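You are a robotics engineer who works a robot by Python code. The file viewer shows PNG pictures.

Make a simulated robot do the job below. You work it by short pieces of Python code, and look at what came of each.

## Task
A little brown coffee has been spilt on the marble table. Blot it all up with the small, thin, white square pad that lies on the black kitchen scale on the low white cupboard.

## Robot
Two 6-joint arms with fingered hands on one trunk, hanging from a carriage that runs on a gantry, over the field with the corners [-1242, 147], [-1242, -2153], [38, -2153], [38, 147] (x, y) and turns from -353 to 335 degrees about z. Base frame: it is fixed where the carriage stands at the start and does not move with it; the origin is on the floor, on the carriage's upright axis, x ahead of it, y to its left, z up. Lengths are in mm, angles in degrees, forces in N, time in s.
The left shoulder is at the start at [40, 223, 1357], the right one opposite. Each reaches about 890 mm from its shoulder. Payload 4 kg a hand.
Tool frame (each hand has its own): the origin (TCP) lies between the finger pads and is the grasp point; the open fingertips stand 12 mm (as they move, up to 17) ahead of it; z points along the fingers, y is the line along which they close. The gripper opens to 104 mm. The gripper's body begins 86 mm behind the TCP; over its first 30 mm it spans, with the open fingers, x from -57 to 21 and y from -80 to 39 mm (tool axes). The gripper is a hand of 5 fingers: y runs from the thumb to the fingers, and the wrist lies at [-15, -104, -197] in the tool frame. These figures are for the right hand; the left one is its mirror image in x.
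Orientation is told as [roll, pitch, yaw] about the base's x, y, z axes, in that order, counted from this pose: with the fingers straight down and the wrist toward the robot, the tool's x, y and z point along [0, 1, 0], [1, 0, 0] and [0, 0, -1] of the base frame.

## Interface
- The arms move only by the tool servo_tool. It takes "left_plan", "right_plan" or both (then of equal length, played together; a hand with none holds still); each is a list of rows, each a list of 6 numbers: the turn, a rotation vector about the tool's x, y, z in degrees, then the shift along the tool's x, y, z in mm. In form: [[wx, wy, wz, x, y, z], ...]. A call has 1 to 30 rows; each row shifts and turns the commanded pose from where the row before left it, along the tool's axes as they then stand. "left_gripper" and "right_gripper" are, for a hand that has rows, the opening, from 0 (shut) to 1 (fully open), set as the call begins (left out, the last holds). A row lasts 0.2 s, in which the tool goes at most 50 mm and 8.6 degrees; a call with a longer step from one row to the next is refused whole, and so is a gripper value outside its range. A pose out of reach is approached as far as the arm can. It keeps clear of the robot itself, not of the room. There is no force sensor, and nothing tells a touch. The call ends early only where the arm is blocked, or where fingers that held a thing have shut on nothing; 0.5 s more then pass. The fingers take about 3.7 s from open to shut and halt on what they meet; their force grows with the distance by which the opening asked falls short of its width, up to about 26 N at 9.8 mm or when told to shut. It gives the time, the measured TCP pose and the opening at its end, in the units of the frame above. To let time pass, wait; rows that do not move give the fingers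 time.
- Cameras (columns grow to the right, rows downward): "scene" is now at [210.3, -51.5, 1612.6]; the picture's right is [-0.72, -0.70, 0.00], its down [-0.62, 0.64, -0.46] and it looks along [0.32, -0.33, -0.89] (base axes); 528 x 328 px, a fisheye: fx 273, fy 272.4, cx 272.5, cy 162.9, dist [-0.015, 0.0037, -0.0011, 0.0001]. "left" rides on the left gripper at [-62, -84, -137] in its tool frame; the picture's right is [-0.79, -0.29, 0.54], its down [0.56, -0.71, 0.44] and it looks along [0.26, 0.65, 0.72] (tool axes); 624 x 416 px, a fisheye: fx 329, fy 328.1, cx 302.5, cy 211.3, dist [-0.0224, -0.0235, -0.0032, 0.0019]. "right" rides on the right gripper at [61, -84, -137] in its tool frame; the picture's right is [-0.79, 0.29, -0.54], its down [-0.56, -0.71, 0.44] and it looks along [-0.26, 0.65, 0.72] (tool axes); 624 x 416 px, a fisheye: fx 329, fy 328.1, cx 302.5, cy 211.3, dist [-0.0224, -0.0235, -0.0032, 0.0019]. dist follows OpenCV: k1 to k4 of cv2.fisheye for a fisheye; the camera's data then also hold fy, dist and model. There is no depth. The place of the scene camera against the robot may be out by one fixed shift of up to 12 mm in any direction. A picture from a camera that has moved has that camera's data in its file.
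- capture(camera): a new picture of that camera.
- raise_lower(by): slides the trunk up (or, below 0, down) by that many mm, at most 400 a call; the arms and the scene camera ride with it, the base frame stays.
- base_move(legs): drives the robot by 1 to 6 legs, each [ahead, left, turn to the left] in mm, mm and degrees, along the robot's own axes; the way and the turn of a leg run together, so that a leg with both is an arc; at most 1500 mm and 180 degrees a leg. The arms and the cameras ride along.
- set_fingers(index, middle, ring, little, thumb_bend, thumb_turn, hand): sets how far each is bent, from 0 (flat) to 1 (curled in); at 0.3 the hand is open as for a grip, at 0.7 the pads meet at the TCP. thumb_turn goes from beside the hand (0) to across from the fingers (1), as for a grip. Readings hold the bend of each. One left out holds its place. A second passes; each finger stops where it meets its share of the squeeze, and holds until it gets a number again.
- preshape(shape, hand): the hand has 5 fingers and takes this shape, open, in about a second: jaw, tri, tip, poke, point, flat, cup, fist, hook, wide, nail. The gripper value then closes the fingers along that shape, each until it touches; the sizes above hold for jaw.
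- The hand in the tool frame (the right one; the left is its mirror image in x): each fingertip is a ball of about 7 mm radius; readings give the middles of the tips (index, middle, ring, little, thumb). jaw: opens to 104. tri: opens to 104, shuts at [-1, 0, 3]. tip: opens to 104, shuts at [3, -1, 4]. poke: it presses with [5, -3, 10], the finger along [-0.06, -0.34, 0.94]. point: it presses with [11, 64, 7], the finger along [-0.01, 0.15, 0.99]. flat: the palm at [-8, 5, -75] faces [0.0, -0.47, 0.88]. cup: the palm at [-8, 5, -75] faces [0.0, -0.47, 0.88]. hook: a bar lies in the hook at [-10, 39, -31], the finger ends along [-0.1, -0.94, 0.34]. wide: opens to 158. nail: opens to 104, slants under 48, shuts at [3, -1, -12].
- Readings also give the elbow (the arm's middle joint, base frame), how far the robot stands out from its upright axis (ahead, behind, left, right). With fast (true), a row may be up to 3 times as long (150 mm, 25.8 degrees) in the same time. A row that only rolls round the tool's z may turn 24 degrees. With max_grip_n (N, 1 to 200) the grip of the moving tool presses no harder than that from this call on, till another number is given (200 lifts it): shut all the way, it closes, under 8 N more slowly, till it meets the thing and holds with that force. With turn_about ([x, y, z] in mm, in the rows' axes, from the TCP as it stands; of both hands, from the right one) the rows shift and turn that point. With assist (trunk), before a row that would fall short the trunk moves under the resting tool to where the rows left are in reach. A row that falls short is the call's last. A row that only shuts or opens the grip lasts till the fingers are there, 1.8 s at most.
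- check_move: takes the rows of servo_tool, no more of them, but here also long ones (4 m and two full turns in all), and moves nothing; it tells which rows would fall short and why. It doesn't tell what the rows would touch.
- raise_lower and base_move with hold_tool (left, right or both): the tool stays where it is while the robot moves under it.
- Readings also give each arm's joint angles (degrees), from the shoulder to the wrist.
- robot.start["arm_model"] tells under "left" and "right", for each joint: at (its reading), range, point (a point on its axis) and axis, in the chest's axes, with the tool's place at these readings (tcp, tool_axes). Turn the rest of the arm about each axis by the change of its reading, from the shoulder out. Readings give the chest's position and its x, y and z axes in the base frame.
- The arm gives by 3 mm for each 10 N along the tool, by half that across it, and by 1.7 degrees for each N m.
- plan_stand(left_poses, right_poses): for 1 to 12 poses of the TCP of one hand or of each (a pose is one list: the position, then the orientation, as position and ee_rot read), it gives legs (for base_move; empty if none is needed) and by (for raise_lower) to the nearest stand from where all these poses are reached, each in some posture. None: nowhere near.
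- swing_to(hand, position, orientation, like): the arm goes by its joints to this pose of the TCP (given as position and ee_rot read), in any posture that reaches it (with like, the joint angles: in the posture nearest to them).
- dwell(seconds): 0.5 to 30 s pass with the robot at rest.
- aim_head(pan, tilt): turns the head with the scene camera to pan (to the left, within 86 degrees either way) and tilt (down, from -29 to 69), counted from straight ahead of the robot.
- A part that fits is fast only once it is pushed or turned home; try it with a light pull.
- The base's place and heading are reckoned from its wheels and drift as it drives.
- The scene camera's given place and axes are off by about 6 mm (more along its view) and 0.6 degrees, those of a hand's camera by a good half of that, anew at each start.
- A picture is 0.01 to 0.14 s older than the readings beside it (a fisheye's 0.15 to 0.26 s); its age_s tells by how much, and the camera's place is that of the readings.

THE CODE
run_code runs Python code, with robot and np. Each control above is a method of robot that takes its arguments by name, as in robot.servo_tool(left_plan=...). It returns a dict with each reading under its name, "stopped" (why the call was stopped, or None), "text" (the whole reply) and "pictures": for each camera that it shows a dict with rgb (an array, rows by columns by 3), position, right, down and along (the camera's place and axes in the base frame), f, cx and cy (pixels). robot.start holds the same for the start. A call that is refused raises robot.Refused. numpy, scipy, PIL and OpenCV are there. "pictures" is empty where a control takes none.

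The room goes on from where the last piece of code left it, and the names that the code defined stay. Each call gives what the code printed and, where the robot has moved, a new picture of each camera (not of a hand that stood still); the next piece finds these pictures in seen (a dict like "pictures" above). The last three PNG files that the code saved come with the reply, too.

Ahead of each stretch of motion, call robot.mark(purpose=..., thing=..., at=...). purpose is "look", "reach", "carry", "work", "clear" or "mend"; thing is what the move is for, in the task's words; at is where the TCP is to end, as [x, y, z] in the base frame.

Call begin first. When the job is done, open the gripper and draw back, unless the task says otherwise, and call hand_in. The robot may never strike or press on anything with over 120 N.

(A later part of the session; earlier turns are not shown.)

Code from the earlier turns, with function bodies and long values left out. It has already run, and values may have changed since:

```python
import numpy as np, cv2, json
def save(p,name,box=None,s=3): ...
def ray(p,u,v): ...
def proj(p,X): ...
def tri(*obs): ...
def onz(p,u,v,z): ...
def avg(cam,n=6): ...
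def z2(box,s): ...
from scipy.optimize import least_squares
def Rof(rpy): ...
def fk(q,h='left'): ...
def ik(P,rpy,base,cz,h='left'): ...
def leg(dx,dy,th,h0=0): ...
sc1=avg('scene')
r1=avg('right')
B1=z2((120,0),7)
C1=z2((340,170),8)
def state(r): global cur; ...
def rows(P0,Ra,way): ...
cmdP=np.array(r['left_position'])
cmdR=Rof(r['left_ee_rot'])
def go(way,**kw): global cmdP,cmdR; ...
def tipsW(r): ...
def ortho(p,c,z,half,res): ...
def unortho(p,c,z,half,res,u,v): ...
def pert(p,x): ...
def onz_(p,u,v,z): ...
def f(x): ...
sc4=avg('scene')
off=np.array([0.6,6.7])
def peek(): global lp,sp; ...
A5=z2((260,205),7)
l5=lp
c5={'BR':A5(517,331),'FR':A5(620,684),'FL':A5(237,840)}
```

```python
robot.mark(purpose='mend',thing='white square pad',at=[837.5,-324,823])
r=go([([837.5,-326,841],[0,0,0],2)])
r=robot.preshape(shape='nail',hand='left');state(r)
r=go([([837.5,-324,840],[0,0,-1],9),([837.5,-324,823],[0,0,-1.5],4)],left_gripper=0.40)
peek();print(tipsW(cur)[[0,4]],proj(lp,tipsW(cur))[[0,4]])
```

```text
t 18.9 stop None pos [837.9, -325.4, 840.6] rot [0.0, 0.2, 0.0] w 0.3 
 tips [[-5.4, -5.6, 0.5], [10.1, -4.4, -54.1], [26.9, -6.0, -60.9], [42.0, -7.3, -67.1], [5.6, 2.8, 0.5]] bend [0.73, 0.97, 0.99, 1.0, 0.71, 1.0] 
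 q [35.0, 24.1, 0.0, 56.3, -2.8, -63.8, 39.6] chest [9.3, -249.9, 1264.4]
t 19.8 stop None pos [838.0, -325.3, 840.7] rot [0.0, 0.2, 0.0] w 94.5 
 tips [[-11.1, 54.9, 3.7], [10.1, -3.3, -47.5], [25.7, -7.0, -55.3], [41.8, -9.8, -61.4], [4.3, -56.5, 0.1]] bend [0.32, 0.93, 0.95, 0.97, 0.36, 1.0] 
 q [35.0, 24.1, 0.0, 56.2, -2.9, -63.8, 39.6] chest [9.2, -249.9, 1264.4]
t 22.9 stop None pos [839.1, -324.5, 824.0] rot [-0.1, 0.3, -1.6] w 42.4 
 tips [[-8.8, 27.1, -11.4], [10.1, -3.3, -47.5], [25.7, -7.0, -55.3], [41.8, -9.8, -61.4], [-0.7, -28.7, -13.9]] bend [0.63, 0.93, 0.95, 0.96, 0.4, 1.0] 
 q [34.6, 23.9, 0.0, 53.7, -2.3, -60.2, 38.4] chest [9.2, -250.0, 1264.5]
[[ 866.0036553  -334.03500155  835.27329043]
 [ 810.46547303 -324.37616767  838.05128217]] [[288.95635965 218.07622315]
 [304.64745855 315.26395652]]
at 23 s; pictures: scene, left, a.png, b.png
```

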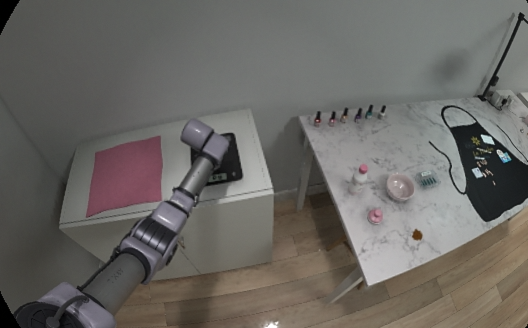

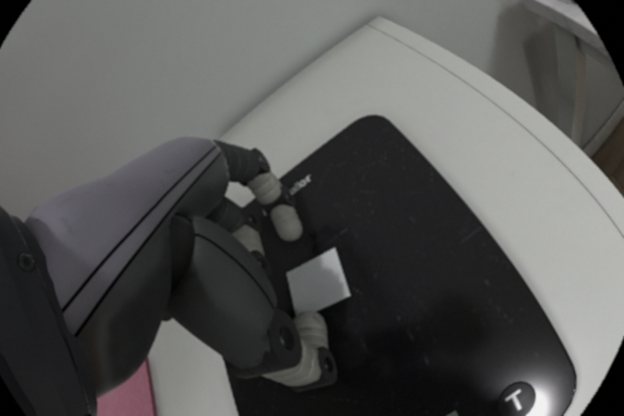

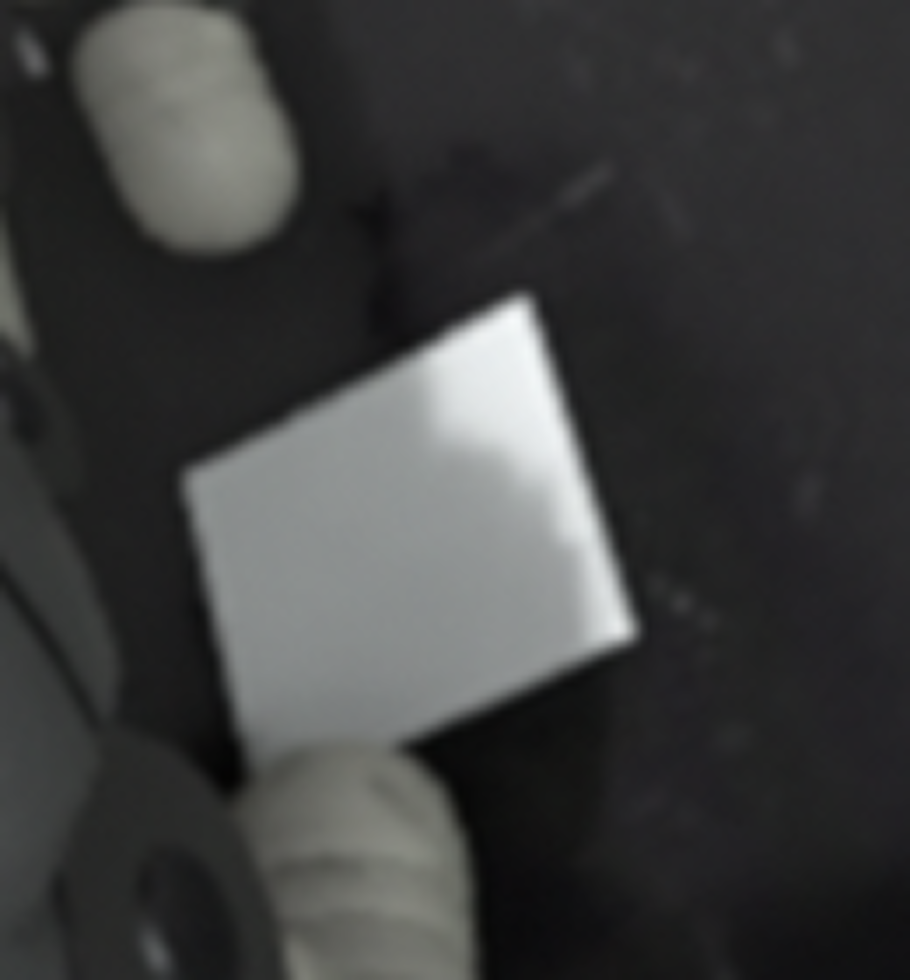

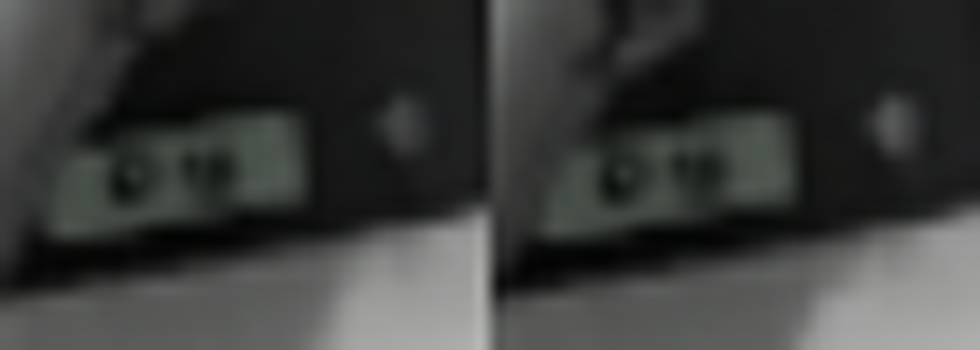

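```python
l6=lp
robot.mark(purpose='reach',thing='white square pad',at=[837,-323.5,814])
r=go([([837,-323.5,814],[0,0,-1.5],3)])
peek();print(tipsW(cur)[[0,4]],proj(lp,tipsW(cur))[[0,4]])
```

```text
t 24.0 stop None pos [838.3, -324.8, 814.7] rot [-0.1, 0.3, -1.6] w 42.4 
 tips [[-8.8, 27.1, -11.4], [10.1, -3.3, -47.5], [25.7, -7.0, -55.3], [41.8, -9.8, -61.4], [-0.7, -28.7, -13.9]] bend [0.63, 0.93, 0.95, 0.96, 0.4, 1.0] 
 q [34.4, 23.6, 0.0, 52.2, -2.7, -58.7, 38.8] chest [9.3, -249.9, 1264.4]
[[ 865.2036553  -334.33500155  825.97329043]
 [ 809.66547303 -324.67616767  828.75128217]] [[290.7065258  217.19295471]
 [306.78062018 314.34824965]]
at 24 s; pictures: scene, left, a.png, b.png
```

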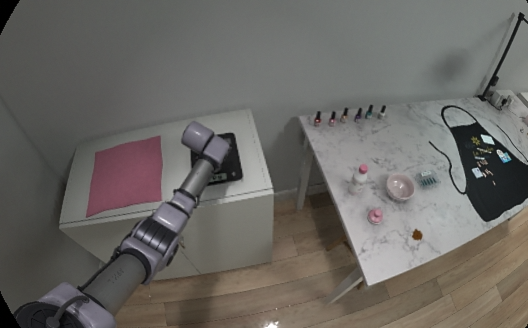

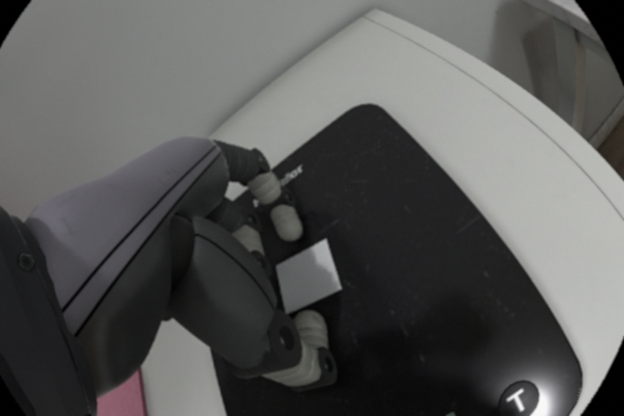

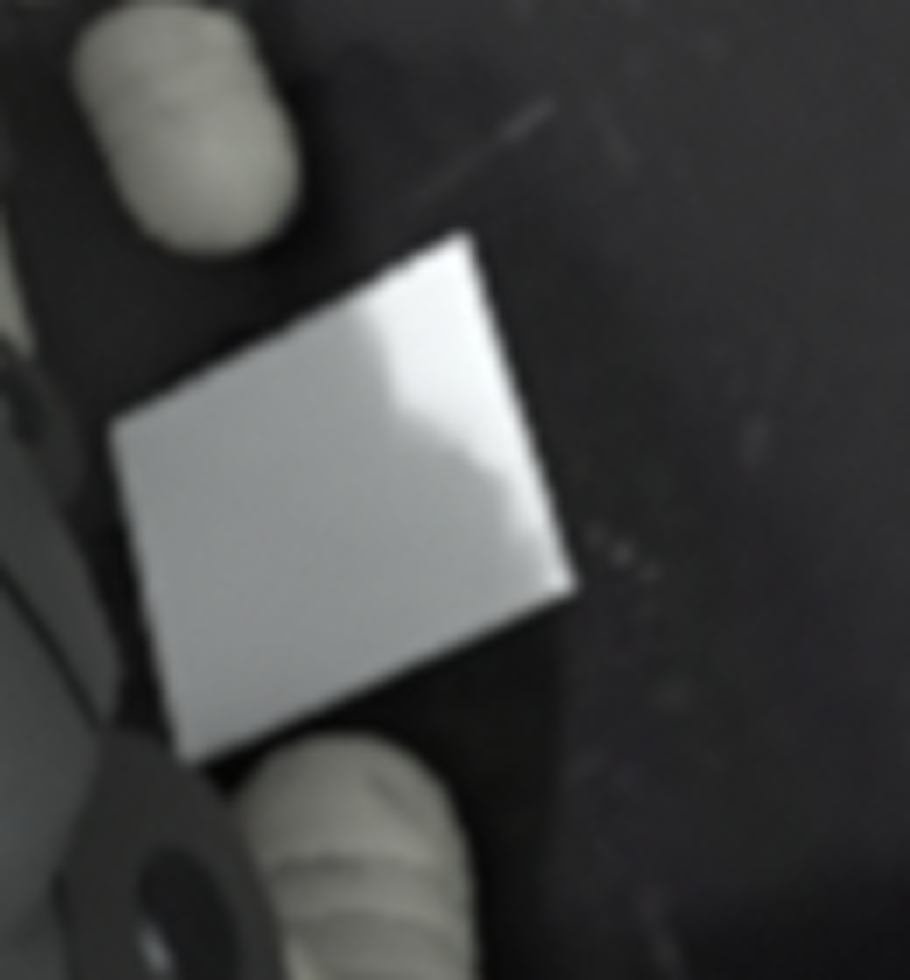

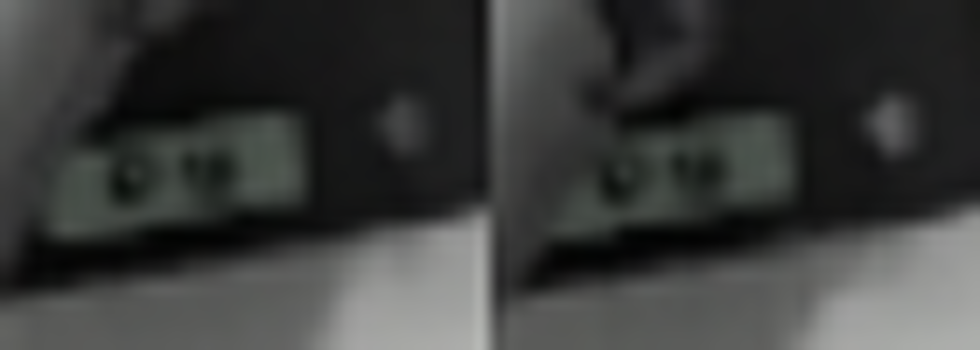

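```python
l7=lp
robot.mark(purpose='reach',thing='white square pad',at=[837,-323.5,811])
r=go([([837,-323.5,811],[0,0,-1.5],2)])
peek();print(tipsW(cur)[[0,4]])
d=lp['rgb'].mean(2)-l7['rgb'].mean(2)
save(np.clip(128+3*d,0,255),'c.png',(200,130,390,400),4)
```

```text
t 24.5 stop None pos [838.0, -324.1, 813.3] rot [-0.1, 0.2, -1.6] w 42.4 
 tips [[-8.1, 26.6, -11.9], [10.1, -3.3, -47.5], [25.7, -7.0, -55.3], [41.8, -9.8, -61.4], [-0.7, -28.7, -13.9]] bend [0.64, 0.93, 0.95, 0.96, 0.4, 1.0] 
 q [34.5, 23.6, 0.0, 51.8, -2.8, -58.3, 38.8] chest [9.3, -249.9, 1264.5]
[[ 864.40545388 -332.91994056  825.12119512]
 [ 809.34100207 -323.97548414  827.30129756]]
at 25 s; pictures: scene, a.png, b.png, c.png
```

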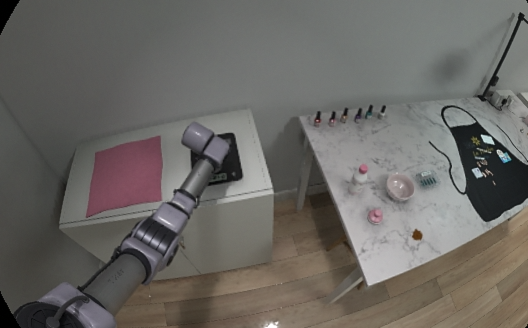

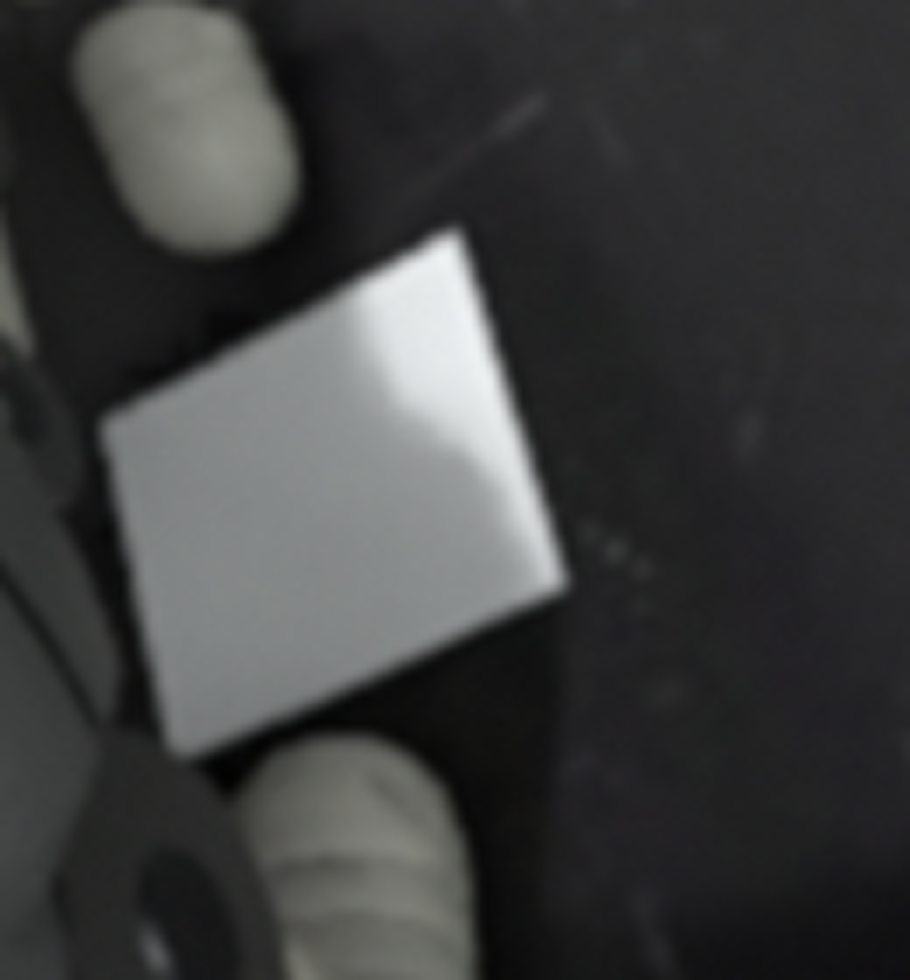

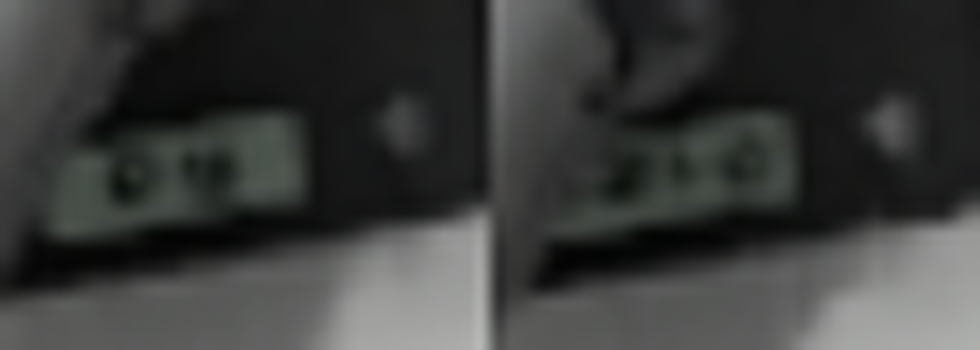

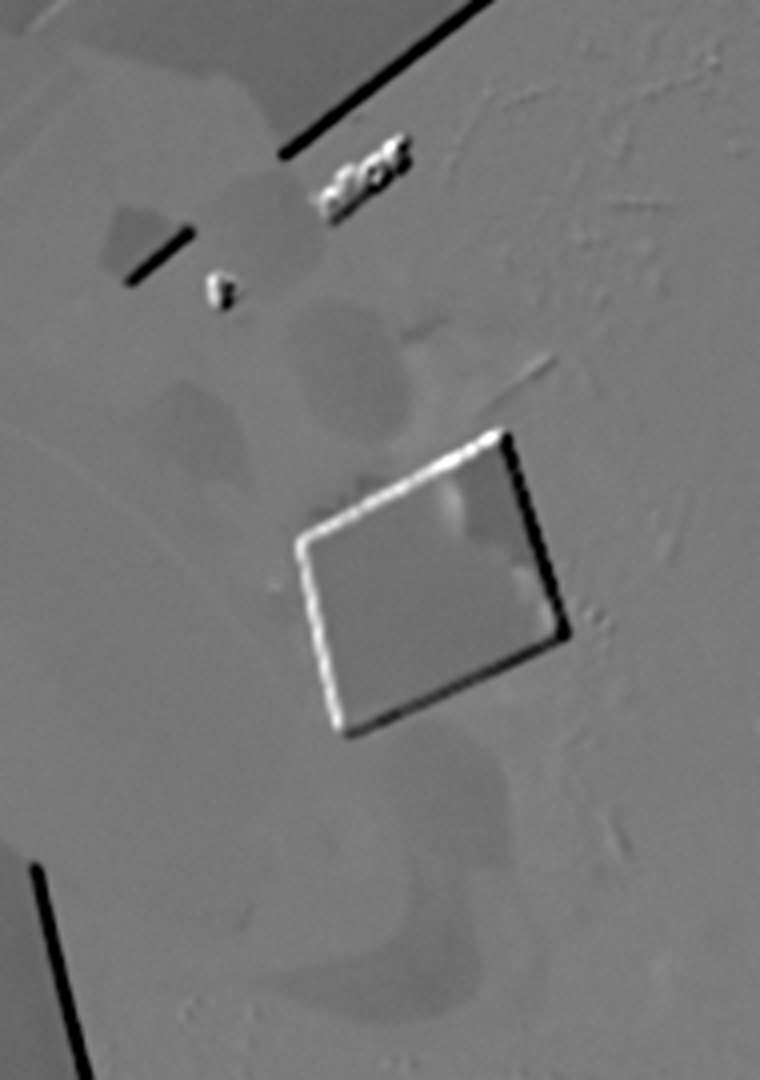

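```python
l8=lp
robot.mark(purpose='reach',thing='white square pad',at=[837,-323.5,810])
r=go([([837,-323.5,810],[0,0,-1.5],2),([837,-323.5,810],[0,0,-1.5],6)],left_gripper=0.0,max_grip_n=5)
peek();print(tipsW(cur)[[0,4]])
```

```text
t 28.5 stop None pos [838.0, -324.5, 812.9] rot [-0.2, 0.2, -1.6] w 0.0 
 tips [[-6.0, 3.2, -12.3], [10.3, -2.6, -57.5], [27.4, -5.3, -64.1], [42.6, -7.9, -69.6], [-0.5, -11.5, -12.5]] bend [0.76, 0.99, 1.0, 1.0, 0.51, 1.0] 
 q [34.5, 23.6, 0.0, 51.8, -2.7, -58.3, 38.8] chest [9.5, -250.2, 1264.5]
[[ 841.07539398 -330.54525543  825.20962383]
 [ 826.53543324 -324.63630746  825.4417355 ]]
at 29 s; pictures: scene, left, a.png, b.png
```

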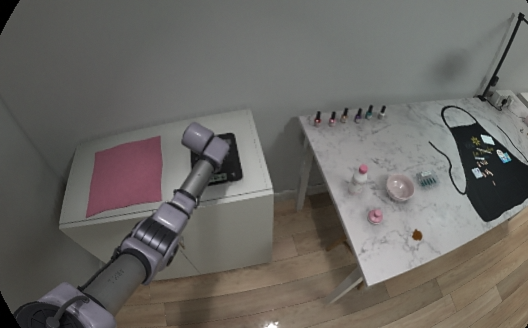

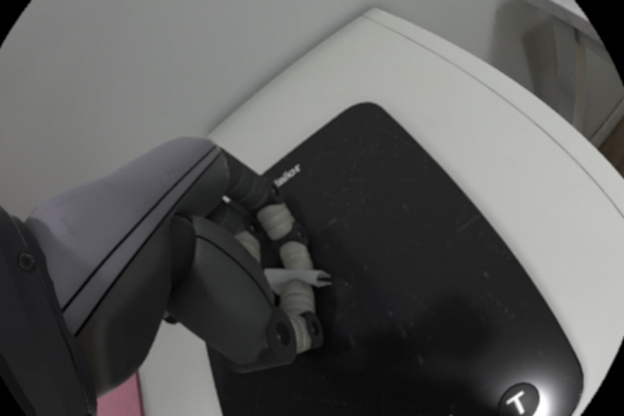

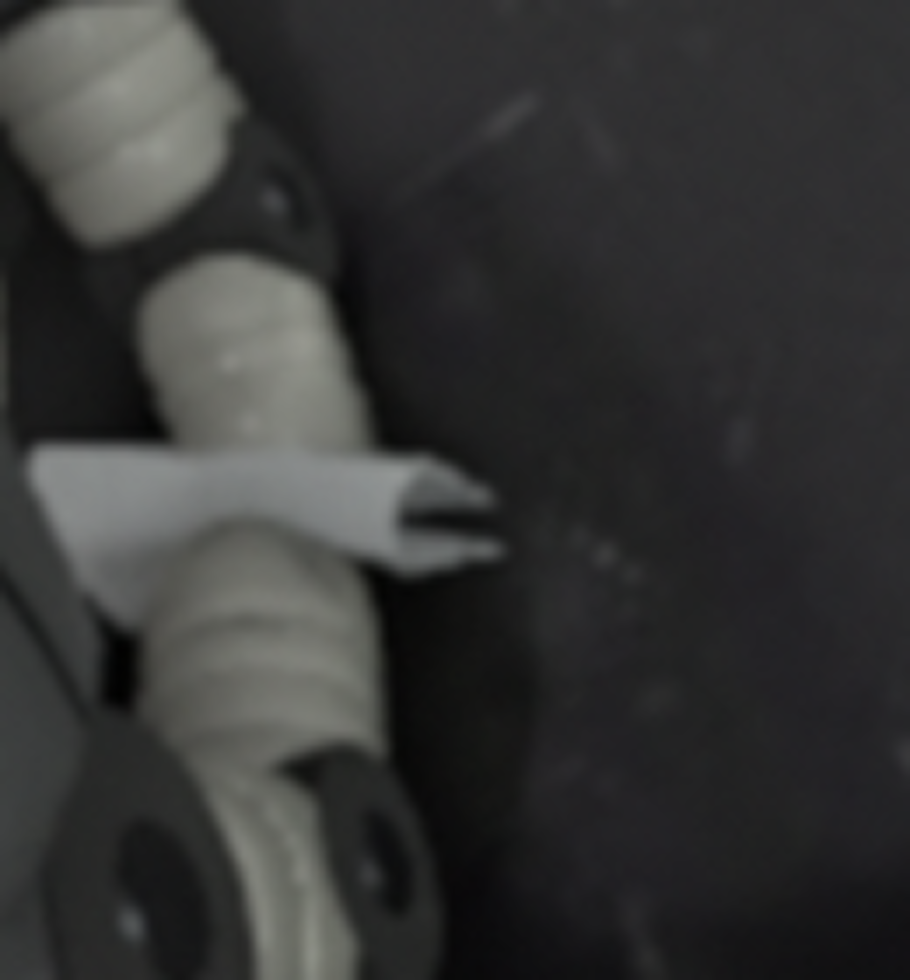

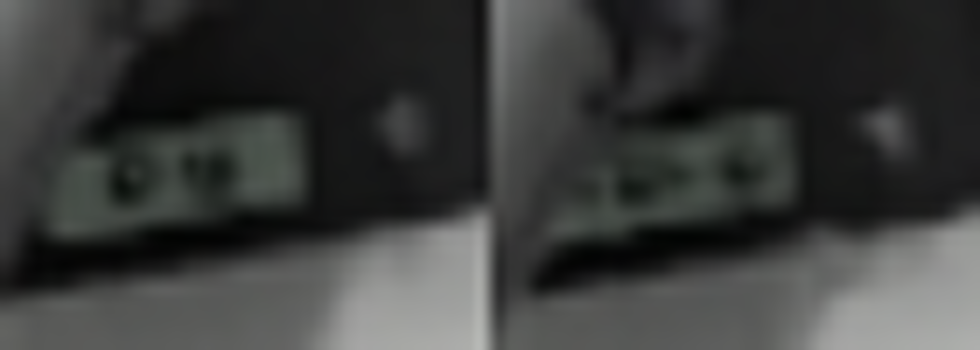

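```python
l9=lp
robot.mark(purpose='carry',thing='white square pad',at=[810,-330,920])
r=go([([837,-323.5,842],[0,0,-1.5],4),([810,-330,920],[0,0,-5],4)])
peek()
```

```text
t 30.5 stop None pos [810.3, -328.9, 920.2] rot [0.0, 0.1, -4.9] w 0.0 
 tips [[-6.0, 3.2, -12.3], [10.3, -2.6, -57.5], [27.4, -5.3, -64.1], [42.6, -7.9, -69.6], [-0.5, -11.5, -12.5]] bend [0.76, 0.99, 1.0, 1.0, 0.51, 1.0] 
 q [31.5, 27.2, 0.0, 76.8, 2.9, -79.3, 35.1] chest [9.2, -249.9, 1264.4]
at 31 s; pictures: scene, left, a.png, b.png
```

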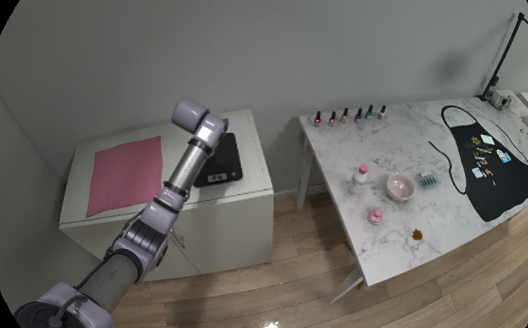

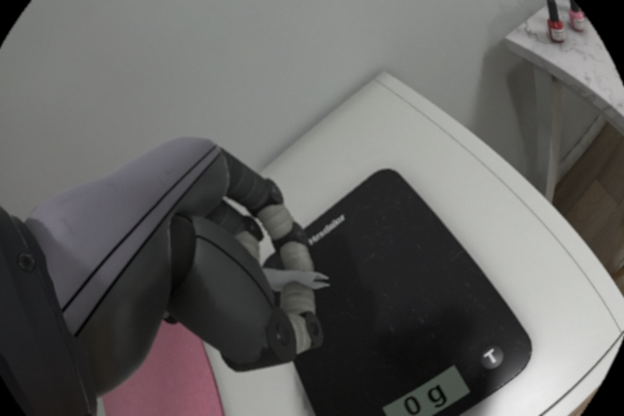

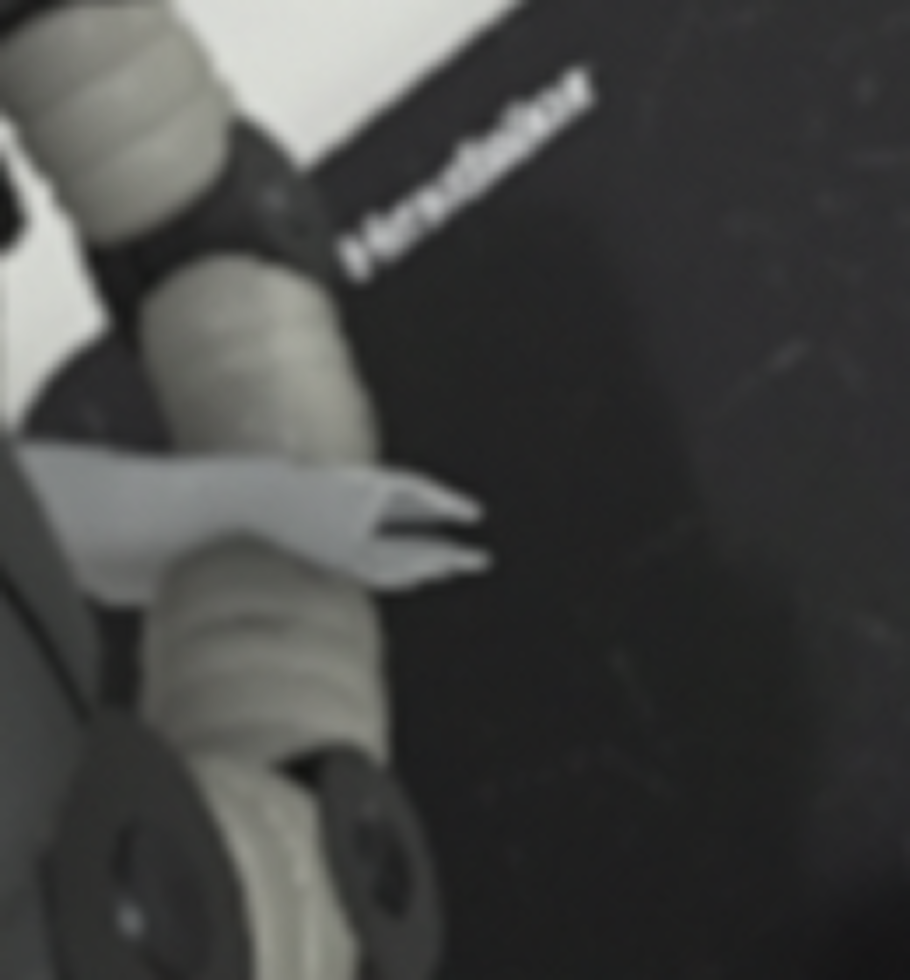

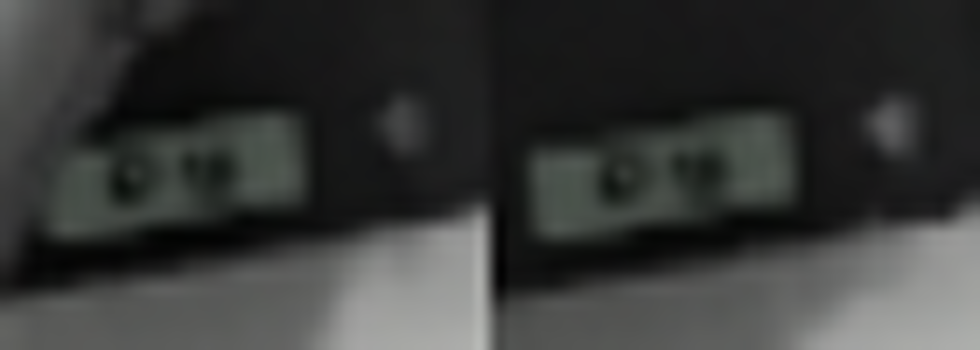

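```python
l10=lp
print(ik([536,-558,900],[0,0,-38],(9,-250,-48),1264),ik([385,-930,748],[0,0,-45],(-100,-560,-55),1264))
pl=rows(cmdP,cmdR,[([536,-558,885],Rof([0,0,-38]),11)])
c=robot.check_move(left_plan=pl)['text'];print(c)
if c.startswith('every'):
    robot.mark(purpose='carry',thing='white square pad',at=[385,-930,885])
    r=go([([536,-558,885],[0,0,-38],11)])
    p0=np.array(r['left_position']);y0=r['left_ee_rot'][2]
    r=robot.base_move(legs=[leg(-109,-310,-7,-48.1)]);state(r)
    cmdP=np.array(r['left_position']);cmdR=Rof([0,0,r['left_ee_rot'][2]])
    l11=avg('left');sc11=avg('scene');r11=avg('right')
```

```text
(array([ 23., -17.,   0.,  96., -23., -81.,   7.]), np.float64(0.0), array([ 228., -314.,  973.])) (array([ 16., -13.,   0.,  76., -22., -57.,  16.]), np.float64(0.0), array([ 112., -611.,  951.]))
left hand would fall short: row 11 (row 11: the arm would meet the robot's body; short by 31.0 mm and 3.0 degrees; the last pose is in reach with the trunk moved by -200.0 mm; with assist the robot looks for a place from which the rows are in reach)
left fingertips at the last pose, as now bent (base frame): [[535.0, -563.0, 897.0], [540.0, -548.0, 942.0], [549.0, -533.0, 949.0], [557.0, -519.0, 954.0], [527.0, -551.0, 898.0]]
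at 31 s; pictures: scene
```

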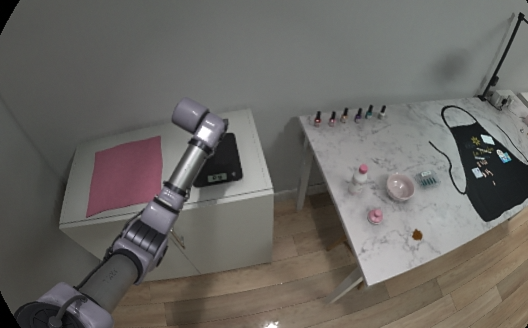

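```python
print(ik([660,-420,900],[0,0,-25],(9,-250,-48),1264),ik([385,-930,748],[0,0,-52],(-118,-483,-75),1264))
pl=rows(cmdP,cmdR,[([660,-420,900],Rof([0,0,-25]),7),([660,-420,740],Rof([0,0,-25]),5),([640,-450,740],Rof([0,0,-25]),2),([700,-450,740],Rof([0,0,-25]),2)])
c=robot.check_move(left_plan=pl)['text'];print(c)
if c.startswith('every'):
    robot.mark(purpose='carry',thing='white square pad',at=[385,-930,900])
    r=go([([660,-420,900],[0,0,-25],7)])
    r=robot.base_move(legs=[leg(-127,-233,-27,-48.1)]);state(r)
    cmdP=np.array(r['left_position']);cmdP[2]=900;cmdR=Rof([0,0,r['left_ee_rot'][2]])
    l11=avg('left');sc11=avg('scene');r11=avg('right')
```

```text
(array([ 20.,  11.,   0., 100.,  -3., -86.,  22.]), np.float64(0.0), array([ 344., -194.,  956.])) (array([ 14.,   8.,   0.,  79.,  -7., -59.,  25.]), np.float64(0.0), array([ 183., -560.,  941.]))
every row is in reach
left fingertips at the last pose, as now bent (base frame): [[700.0, -456.0, 752.0], [702.0, -439.0, 797.0], [708.0, -423.0, 804.0], [712.0, -407.0, 809.0], [690.0, -446.0, 753.0]]
t 32.4 stop None pos [660.9, -421.0, 899.6] rot [0.4, -0.2, -25.2] w 0.0 
 tips [[-6.0, 3.2, -12.3], [10.3, -2.6, -57.5], [27.4, -5.3, -64.1], [42.6, -7.9, -69.6], [-0.5, -11.5, -12.5]] bend [0.76, 0.99, 1.0, 1.0, 0.51, 1.0] 
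 q [19.7, 10.7, 0.0, 100.0, -3.6, -85.3, 21.5] chest [9.2, -250.0, 1264.5]
t 34.8 stop None pos [390.7, -926.7, 900.2] rot [-0.1, 0.0, -51.6] w 0.0 
 tips [[-6.0, 3.2, -12.3], [10.3, -2.6, -57.5], [27.4, -5.3, -64.1], [42.6, -7.9, -69.6], [-0.4, -10.9, -13.6]] bend [0.76, 0.99, 1.0, 1.0, 0.51, 1.0] 
 q [19.7, 11.0, 0.0, 100.0, -3.0, -85.3, 21.9] chest [-117.3, -483.5, 1264.8]
at 35 s; pictures: scene, right, left
```

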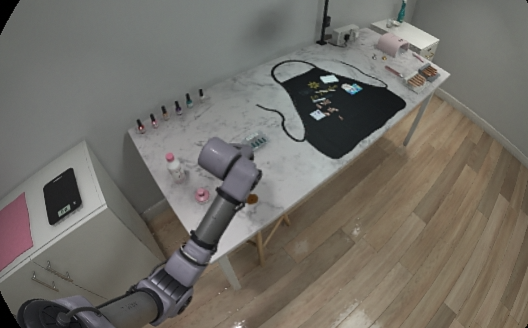

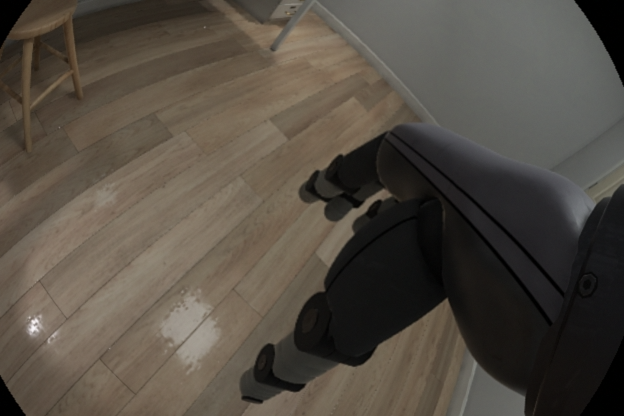

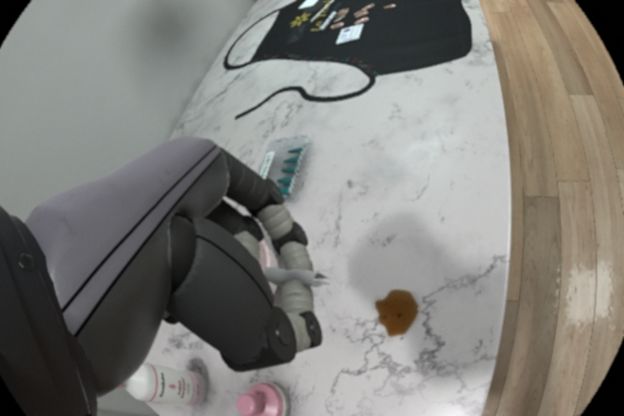

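```python
def corr(p):
    q=dict(p);q['position']=np.array(p['position'])-3.3*np.array(p['down'])-0.3*np.array(p['right']);return q
def spill(p,z=754,c=(385,-932),half=60,res=.15,th=22):
    o=ortho(corr(p),c,z,half,res);m=(o[...,0]-o[...,2])>th
    i,j=np.nonzero(m);X=np.c_[c[0]+half-(i+.5)*res,c[1]+half-(j+.5)*res]
    if len(X): print('area',round(len(X)*res*res),'centre',X.mean(0).round(1),X.min(0).round(1),X.max(0).round(1))
    else: print('no brown')
    return o
o=spill(l11);save(o,'a.png',s=1)
save(np.clip(l11['rgb']*1.2,0,255),'b.png',(250,220,440,350),6)
print(tri((corr(l11),397,312),(sc1,*C1(529,601)),(r1,*B1(930,290))))
```

```text
area 1311 centre [ 389.5 -941.5] [ 369.5 -962.4] [ 412.5 -918. ]
(array([ 389.3, -938.4,  748. ]), [3.8, 5.4, 2.3])
at 35 s; pictures: a.png, b.png
```

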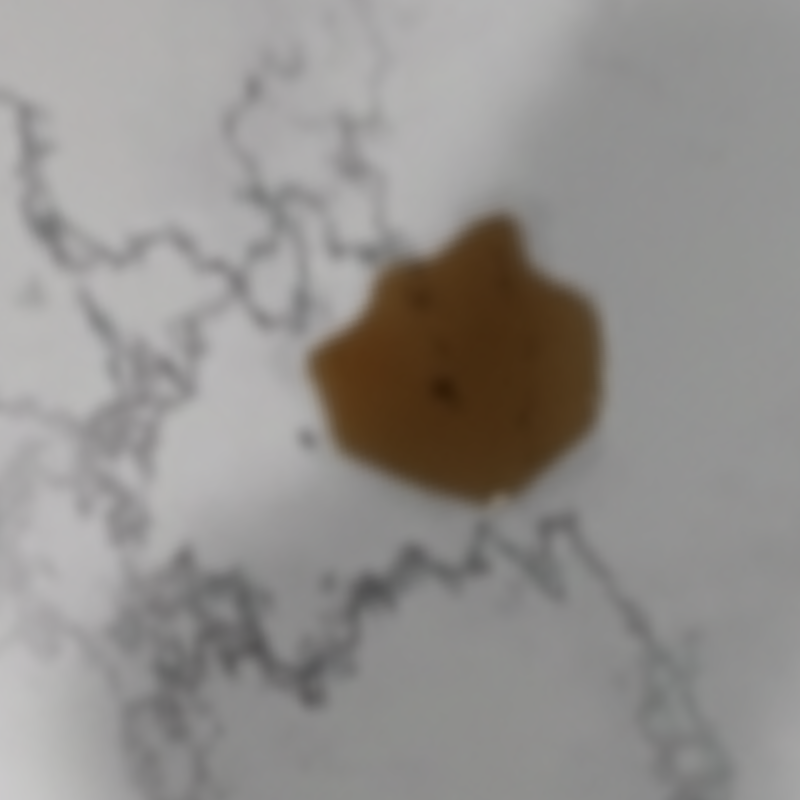

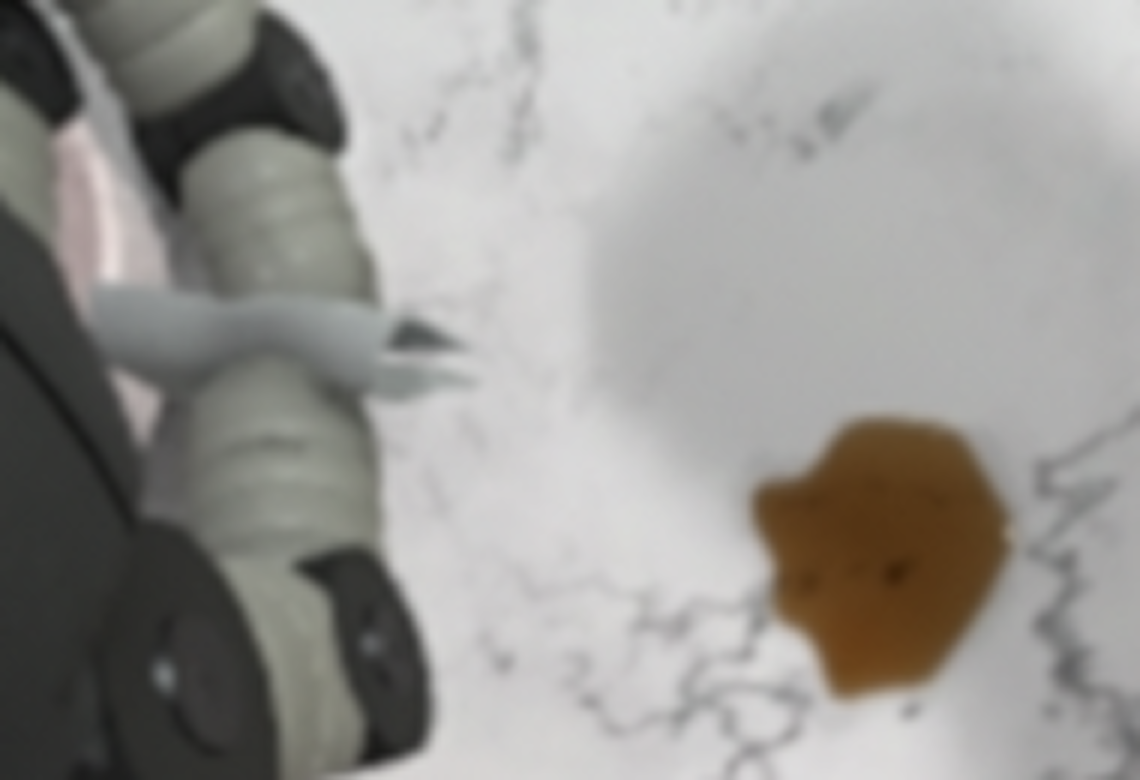

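```python
robot.mark(purpose='carry',thing='white square pad',at=[394,-942.5,766])
r=go([([394,-942.5,785],[0,0,-52],5),([394,-942.5,766],[0,0,-52],2)])
l12=avg('left')
o=spill(l12);save(o,'a.png',s=1)
save(np.clip(l12['rgb']*1.2,0,255),'b.png',(250,220,440,350),6)
# height from marble marks
c=(365,-945);half=80;res=.3
oa=ortho(corr(l11),c,754,half,res).mean(2).astype(np.float32);ob=ortho(corr(l12),c,754,half,res).mean(2).astype(np.float32)
oa-=cv2.GaussianBlur(oa,(0,0),8);ob=cv2.GaussianBlur(ob,(0,0),1.5);ob-=cv2.GaussianBlur(ob,(0,0),8)
M=[];w=22;sr=20
for b in range(50,490,40):
  for a in range(50,490,40):
    T=oa[b-w:b+w+1,a-w:a+w+1]
    if T.std()<2: continue
    rs=cv2.matchTemplate(ob[b-w-sr:b+w+sr+1,a-w-sr:a+w+sr+1],T,cv2.TM_CCOEFF_NORMED);_,mx,_,loc=cv2.minMaxLoc(rs)
    if mx>.88: M.append((unortho(corr(l11),c,754,half,res,a,b),unortho(corr(l12),c,754,half,res,a-sr+loc[0],b-sr+loc[1])))
print(len(M),[tri((corr(l11),*m[0]),(corr(l12),*m[1]))[0][2] for m in M])
def f(x):
    a=pert(corr(l11),x[:6]);b=pert(corr(l12),x[6:12])
    return np.r_[np.concatenate([(proj(b,onz_(a,*m[0],x[12]))-m[1])/.4 for m in M]),x[:3]/.5,x[3:6]/.7,x[6:9]/.5,x[9:12]/.7]
s=least_squares(f,np.r_[np.zeros(12),754],loss='soft_l1');print(s.x.round(2))
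```

```text
t 36.6 stop None pos [394.1, -943.4, 764.9] rot [0.0, 0.1, -52.1] w 0.0 
 tips [[-6.0, 3.2, -12.3], [10.3, -2.6, -57.5], [27.4, -5.3, -64.1], [42.6, -7.9, -69.6], [-0.4, -10.9, -13.6]] bend [0.76, 0.99, 1.0, 1.0, 0.51, 1.0] 
 q [17.2, 8.1, 0.0, 78.0, -6.3, -61.0, 23.9] chest [-117.7, -483.9, 1264.8]
area 785 centre [ 380.9 -942.2] [ 366.6 -961.3] [ 397.8 -920.7]
40 [np.float64(743.1), np.float64(742.0), np.float64(742.9), np.float64(743.3), np.float64(740.3), np.float64(743.1), np.float64(740.7), np.float64(731.2), np.float64(743.2), np.float64(742.9), np.float64(741.9), np.float64(739.6), np.float64(739.4), np.float64(741.0), np.float64(742.0), np.float64(743.5), np.float64(740.9), np.float64(740.2), np.float64(739.9), np.float64(740.1), np.float64(741.7), np.float64(740.4), np.float64(739.3), np.float64(738.0), np.float64(739.9), np.float64(741.7), np.float64(741.2), np.float64(737.6), np.float64(739.2), np.float64(742.4), np.float64(735.8), np.float64(739.0), np.float64(740.7), np.float64(745.5), np.float64(748.1), np.float64(735.7), np.float64(736.5), np.float64(737.1), np.float64(739.6), np.float64(740.9)]
[  0.06   0.15  -0.02  -0.09   0.03  -0.01  -0.01   0.09   0.01   0.09  -0.03   0.01 744.01]
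at 37 s; pictures: scene, left, a.png, b.png
```

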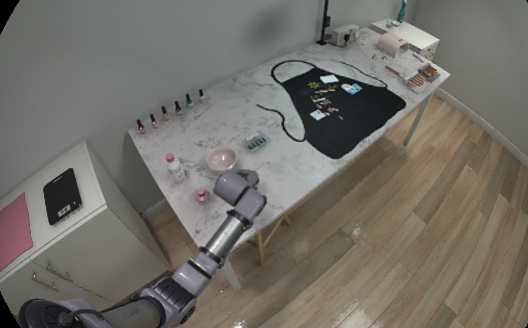

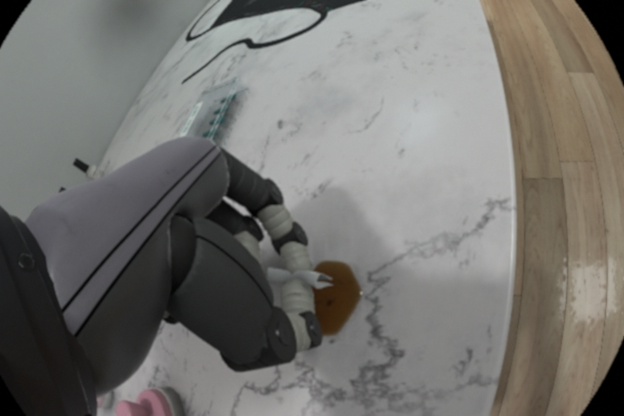

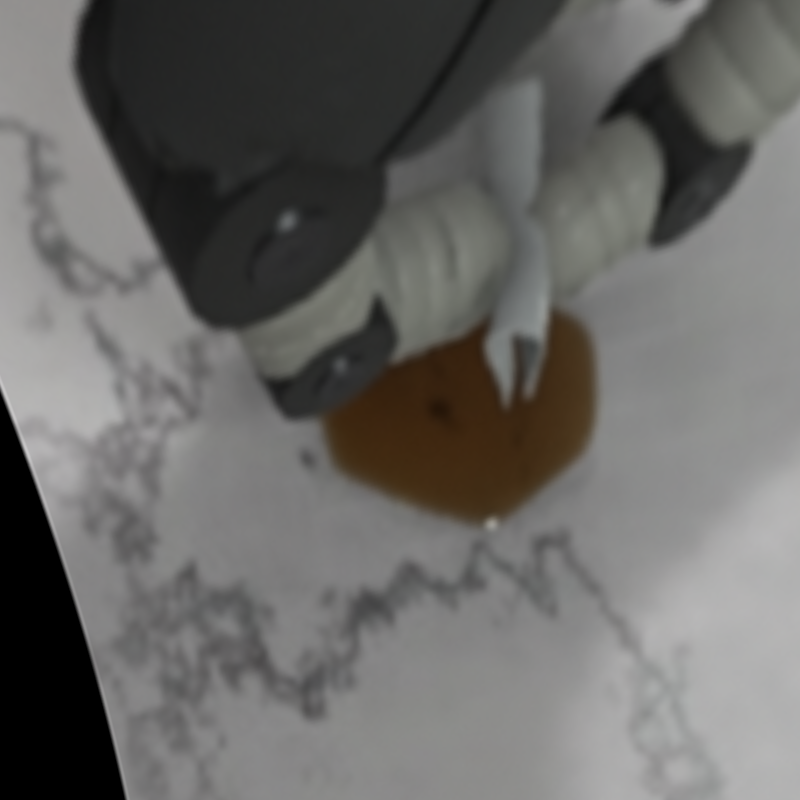

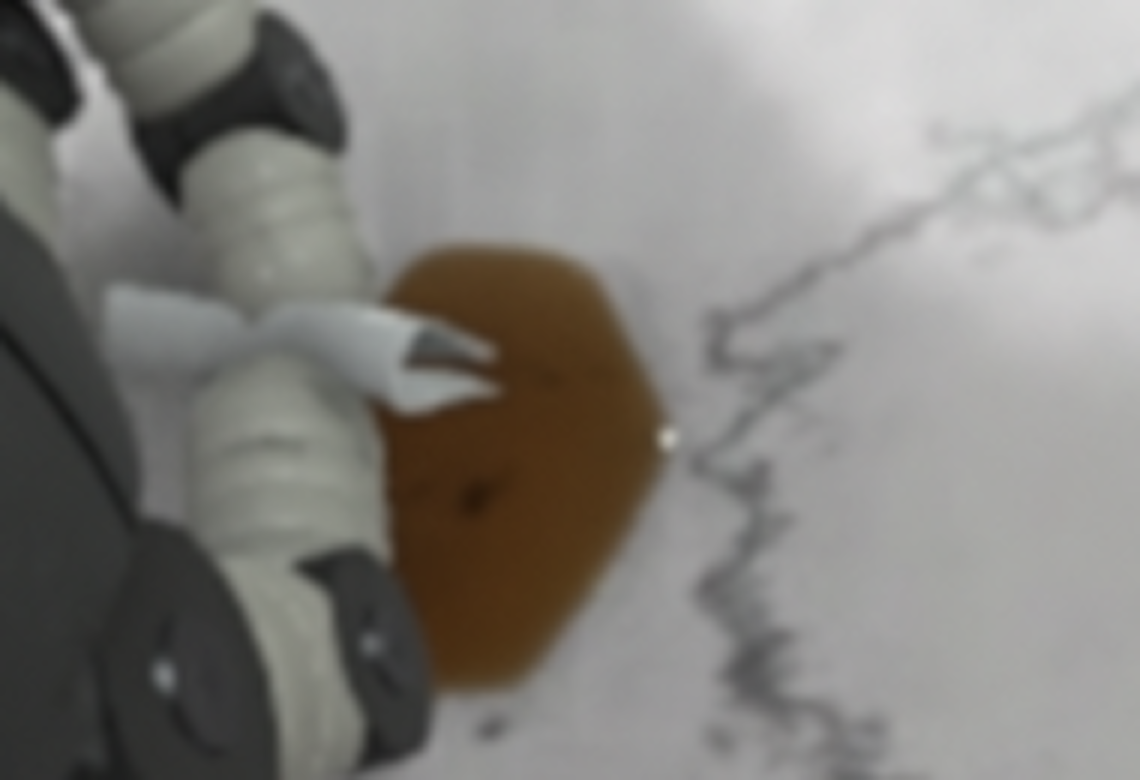

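```python
o=spill(l11,747)
robot.mark(purpose='work',thing='spilt coffee',at=[395,-944.5,748])
r=go([([395,-944.5,753],[0,0,-52],2),([395,-944.5,748],[0,0,-52],2)])
def look(z=747):
    global lp
    lp=avg('left');o=spill(lp,z,c=(390,-944));save(o,'a.png',s=1)
    save(np.clip(lp['rgb']*1.2,0,255),'b.png',(230,200,420,360),6)
look()
```

```text
area 1376 centre [ 392.  -942.4] [ 371.4 -963.7] [ 415.5 -918.4]
t 37.8 stop None pos [395.8, -945.5, 750.0] rot [0.0, 0.1, -52.1] w 0.0 
 tips [[-6.0, 3.2, -12.3], [10.3, -2.6, -57.5], [27.4, -5.3, -64.1], [42.6, -7.9, -69.6], [-0.4, -10.9, -13.6]] bend [0.76, 0.99, 1.0, 1.0, 0.51, 1.0] 
 q [17.7, 7.8, 0.0, 74.2, -6.8, -57.8, 24.3] chest [-117.6, -483.8, 1264.8]
area 419 centre [ 381.2 -945.2] [ 370.7 -961.8] [ 397.  -923.7]
at 38 s; pictures: scene, left, a.png, b.png
```

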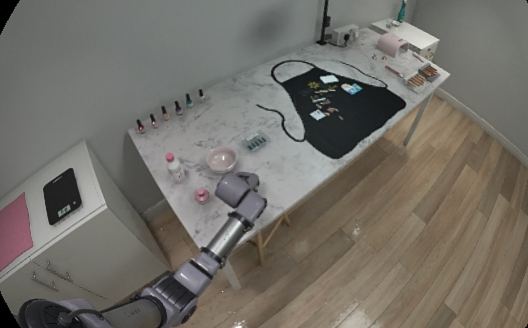

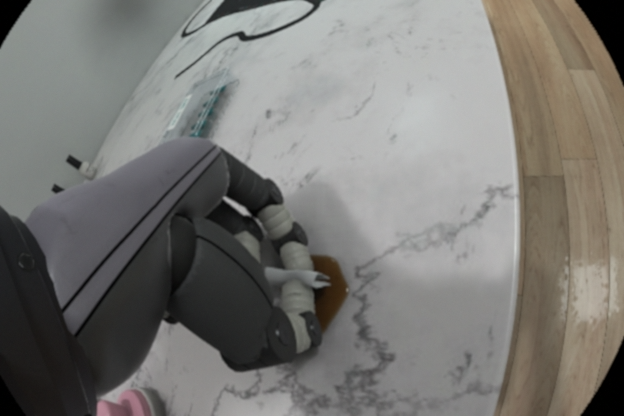

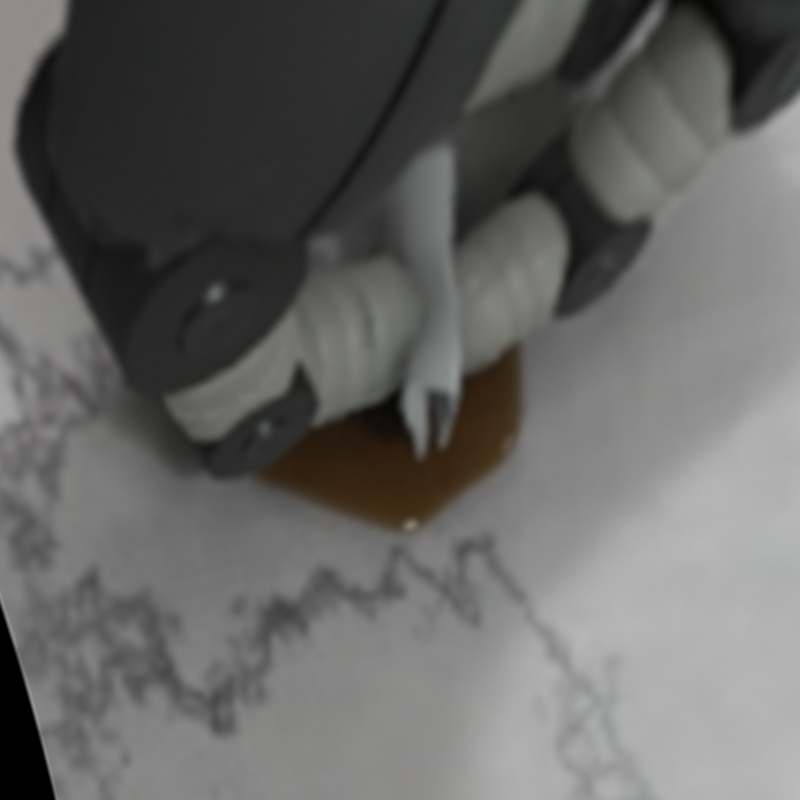

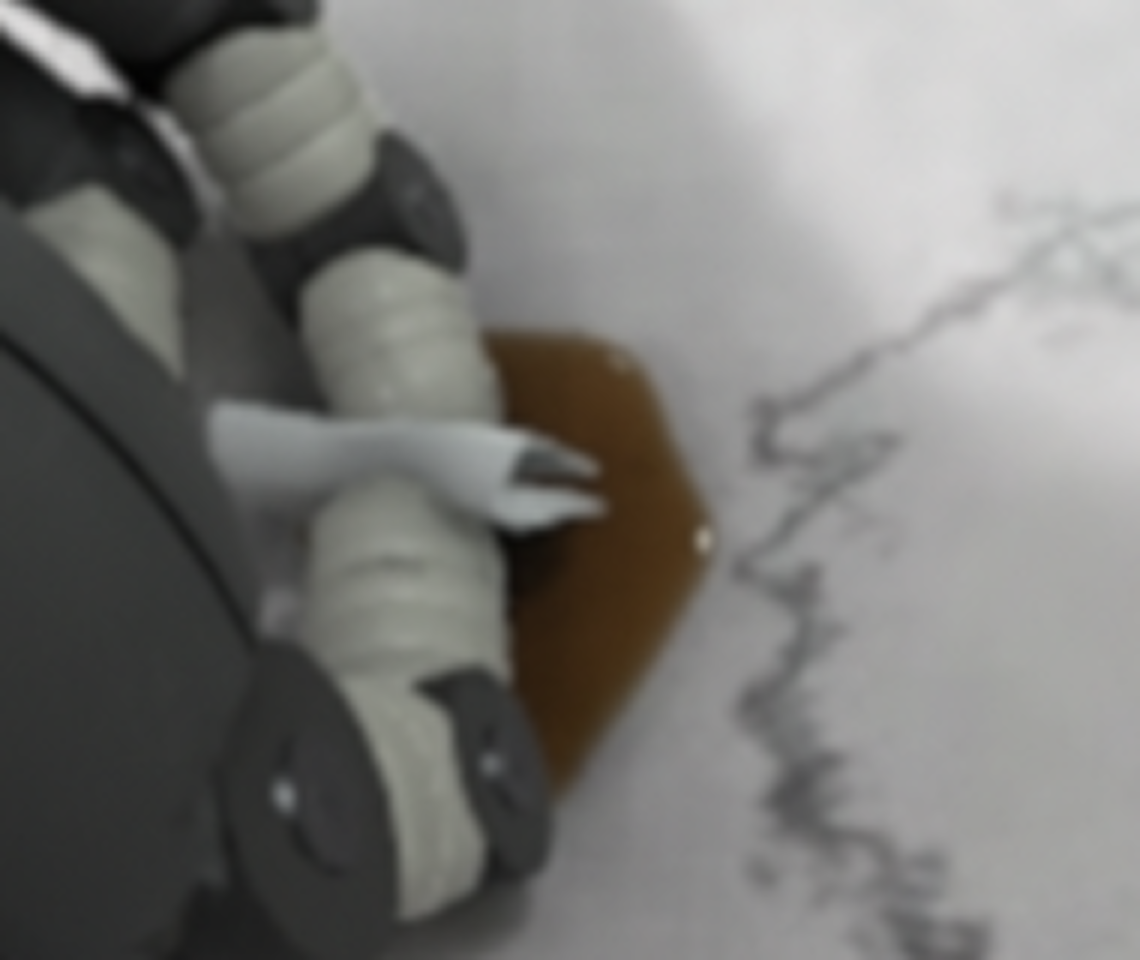

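```python
l13=lp
r=robot.dwell(seconds=2);state(r)
look()
```

```text
t 39.8 stop None pos [395.5, -945.8, 750.2] rot [0.0, 0.1, -52.1] w 0.0 
 tips [[-6.0, 3.2, -12.3], [10.3, -2.6, -57.5], [27.4, -5.3, -64.1], [42.6, -7.9, -69.6], [-0.4, -10.9, -13.6]] bend [0.76, 0.99, 1.0, 1.0, 0.51, 1.0] 
 q [17.7, 7.8, 0.0, 74.3, -6.8, -57.8, 24.3] chest [-117.6, -483.9, 1264.8]
area 421 centre [ 381.  -945.3] [ 370.6 -961.9] [ 397.1 -923.7]
at 40 s; pictures: scene, a.png, b.png
```

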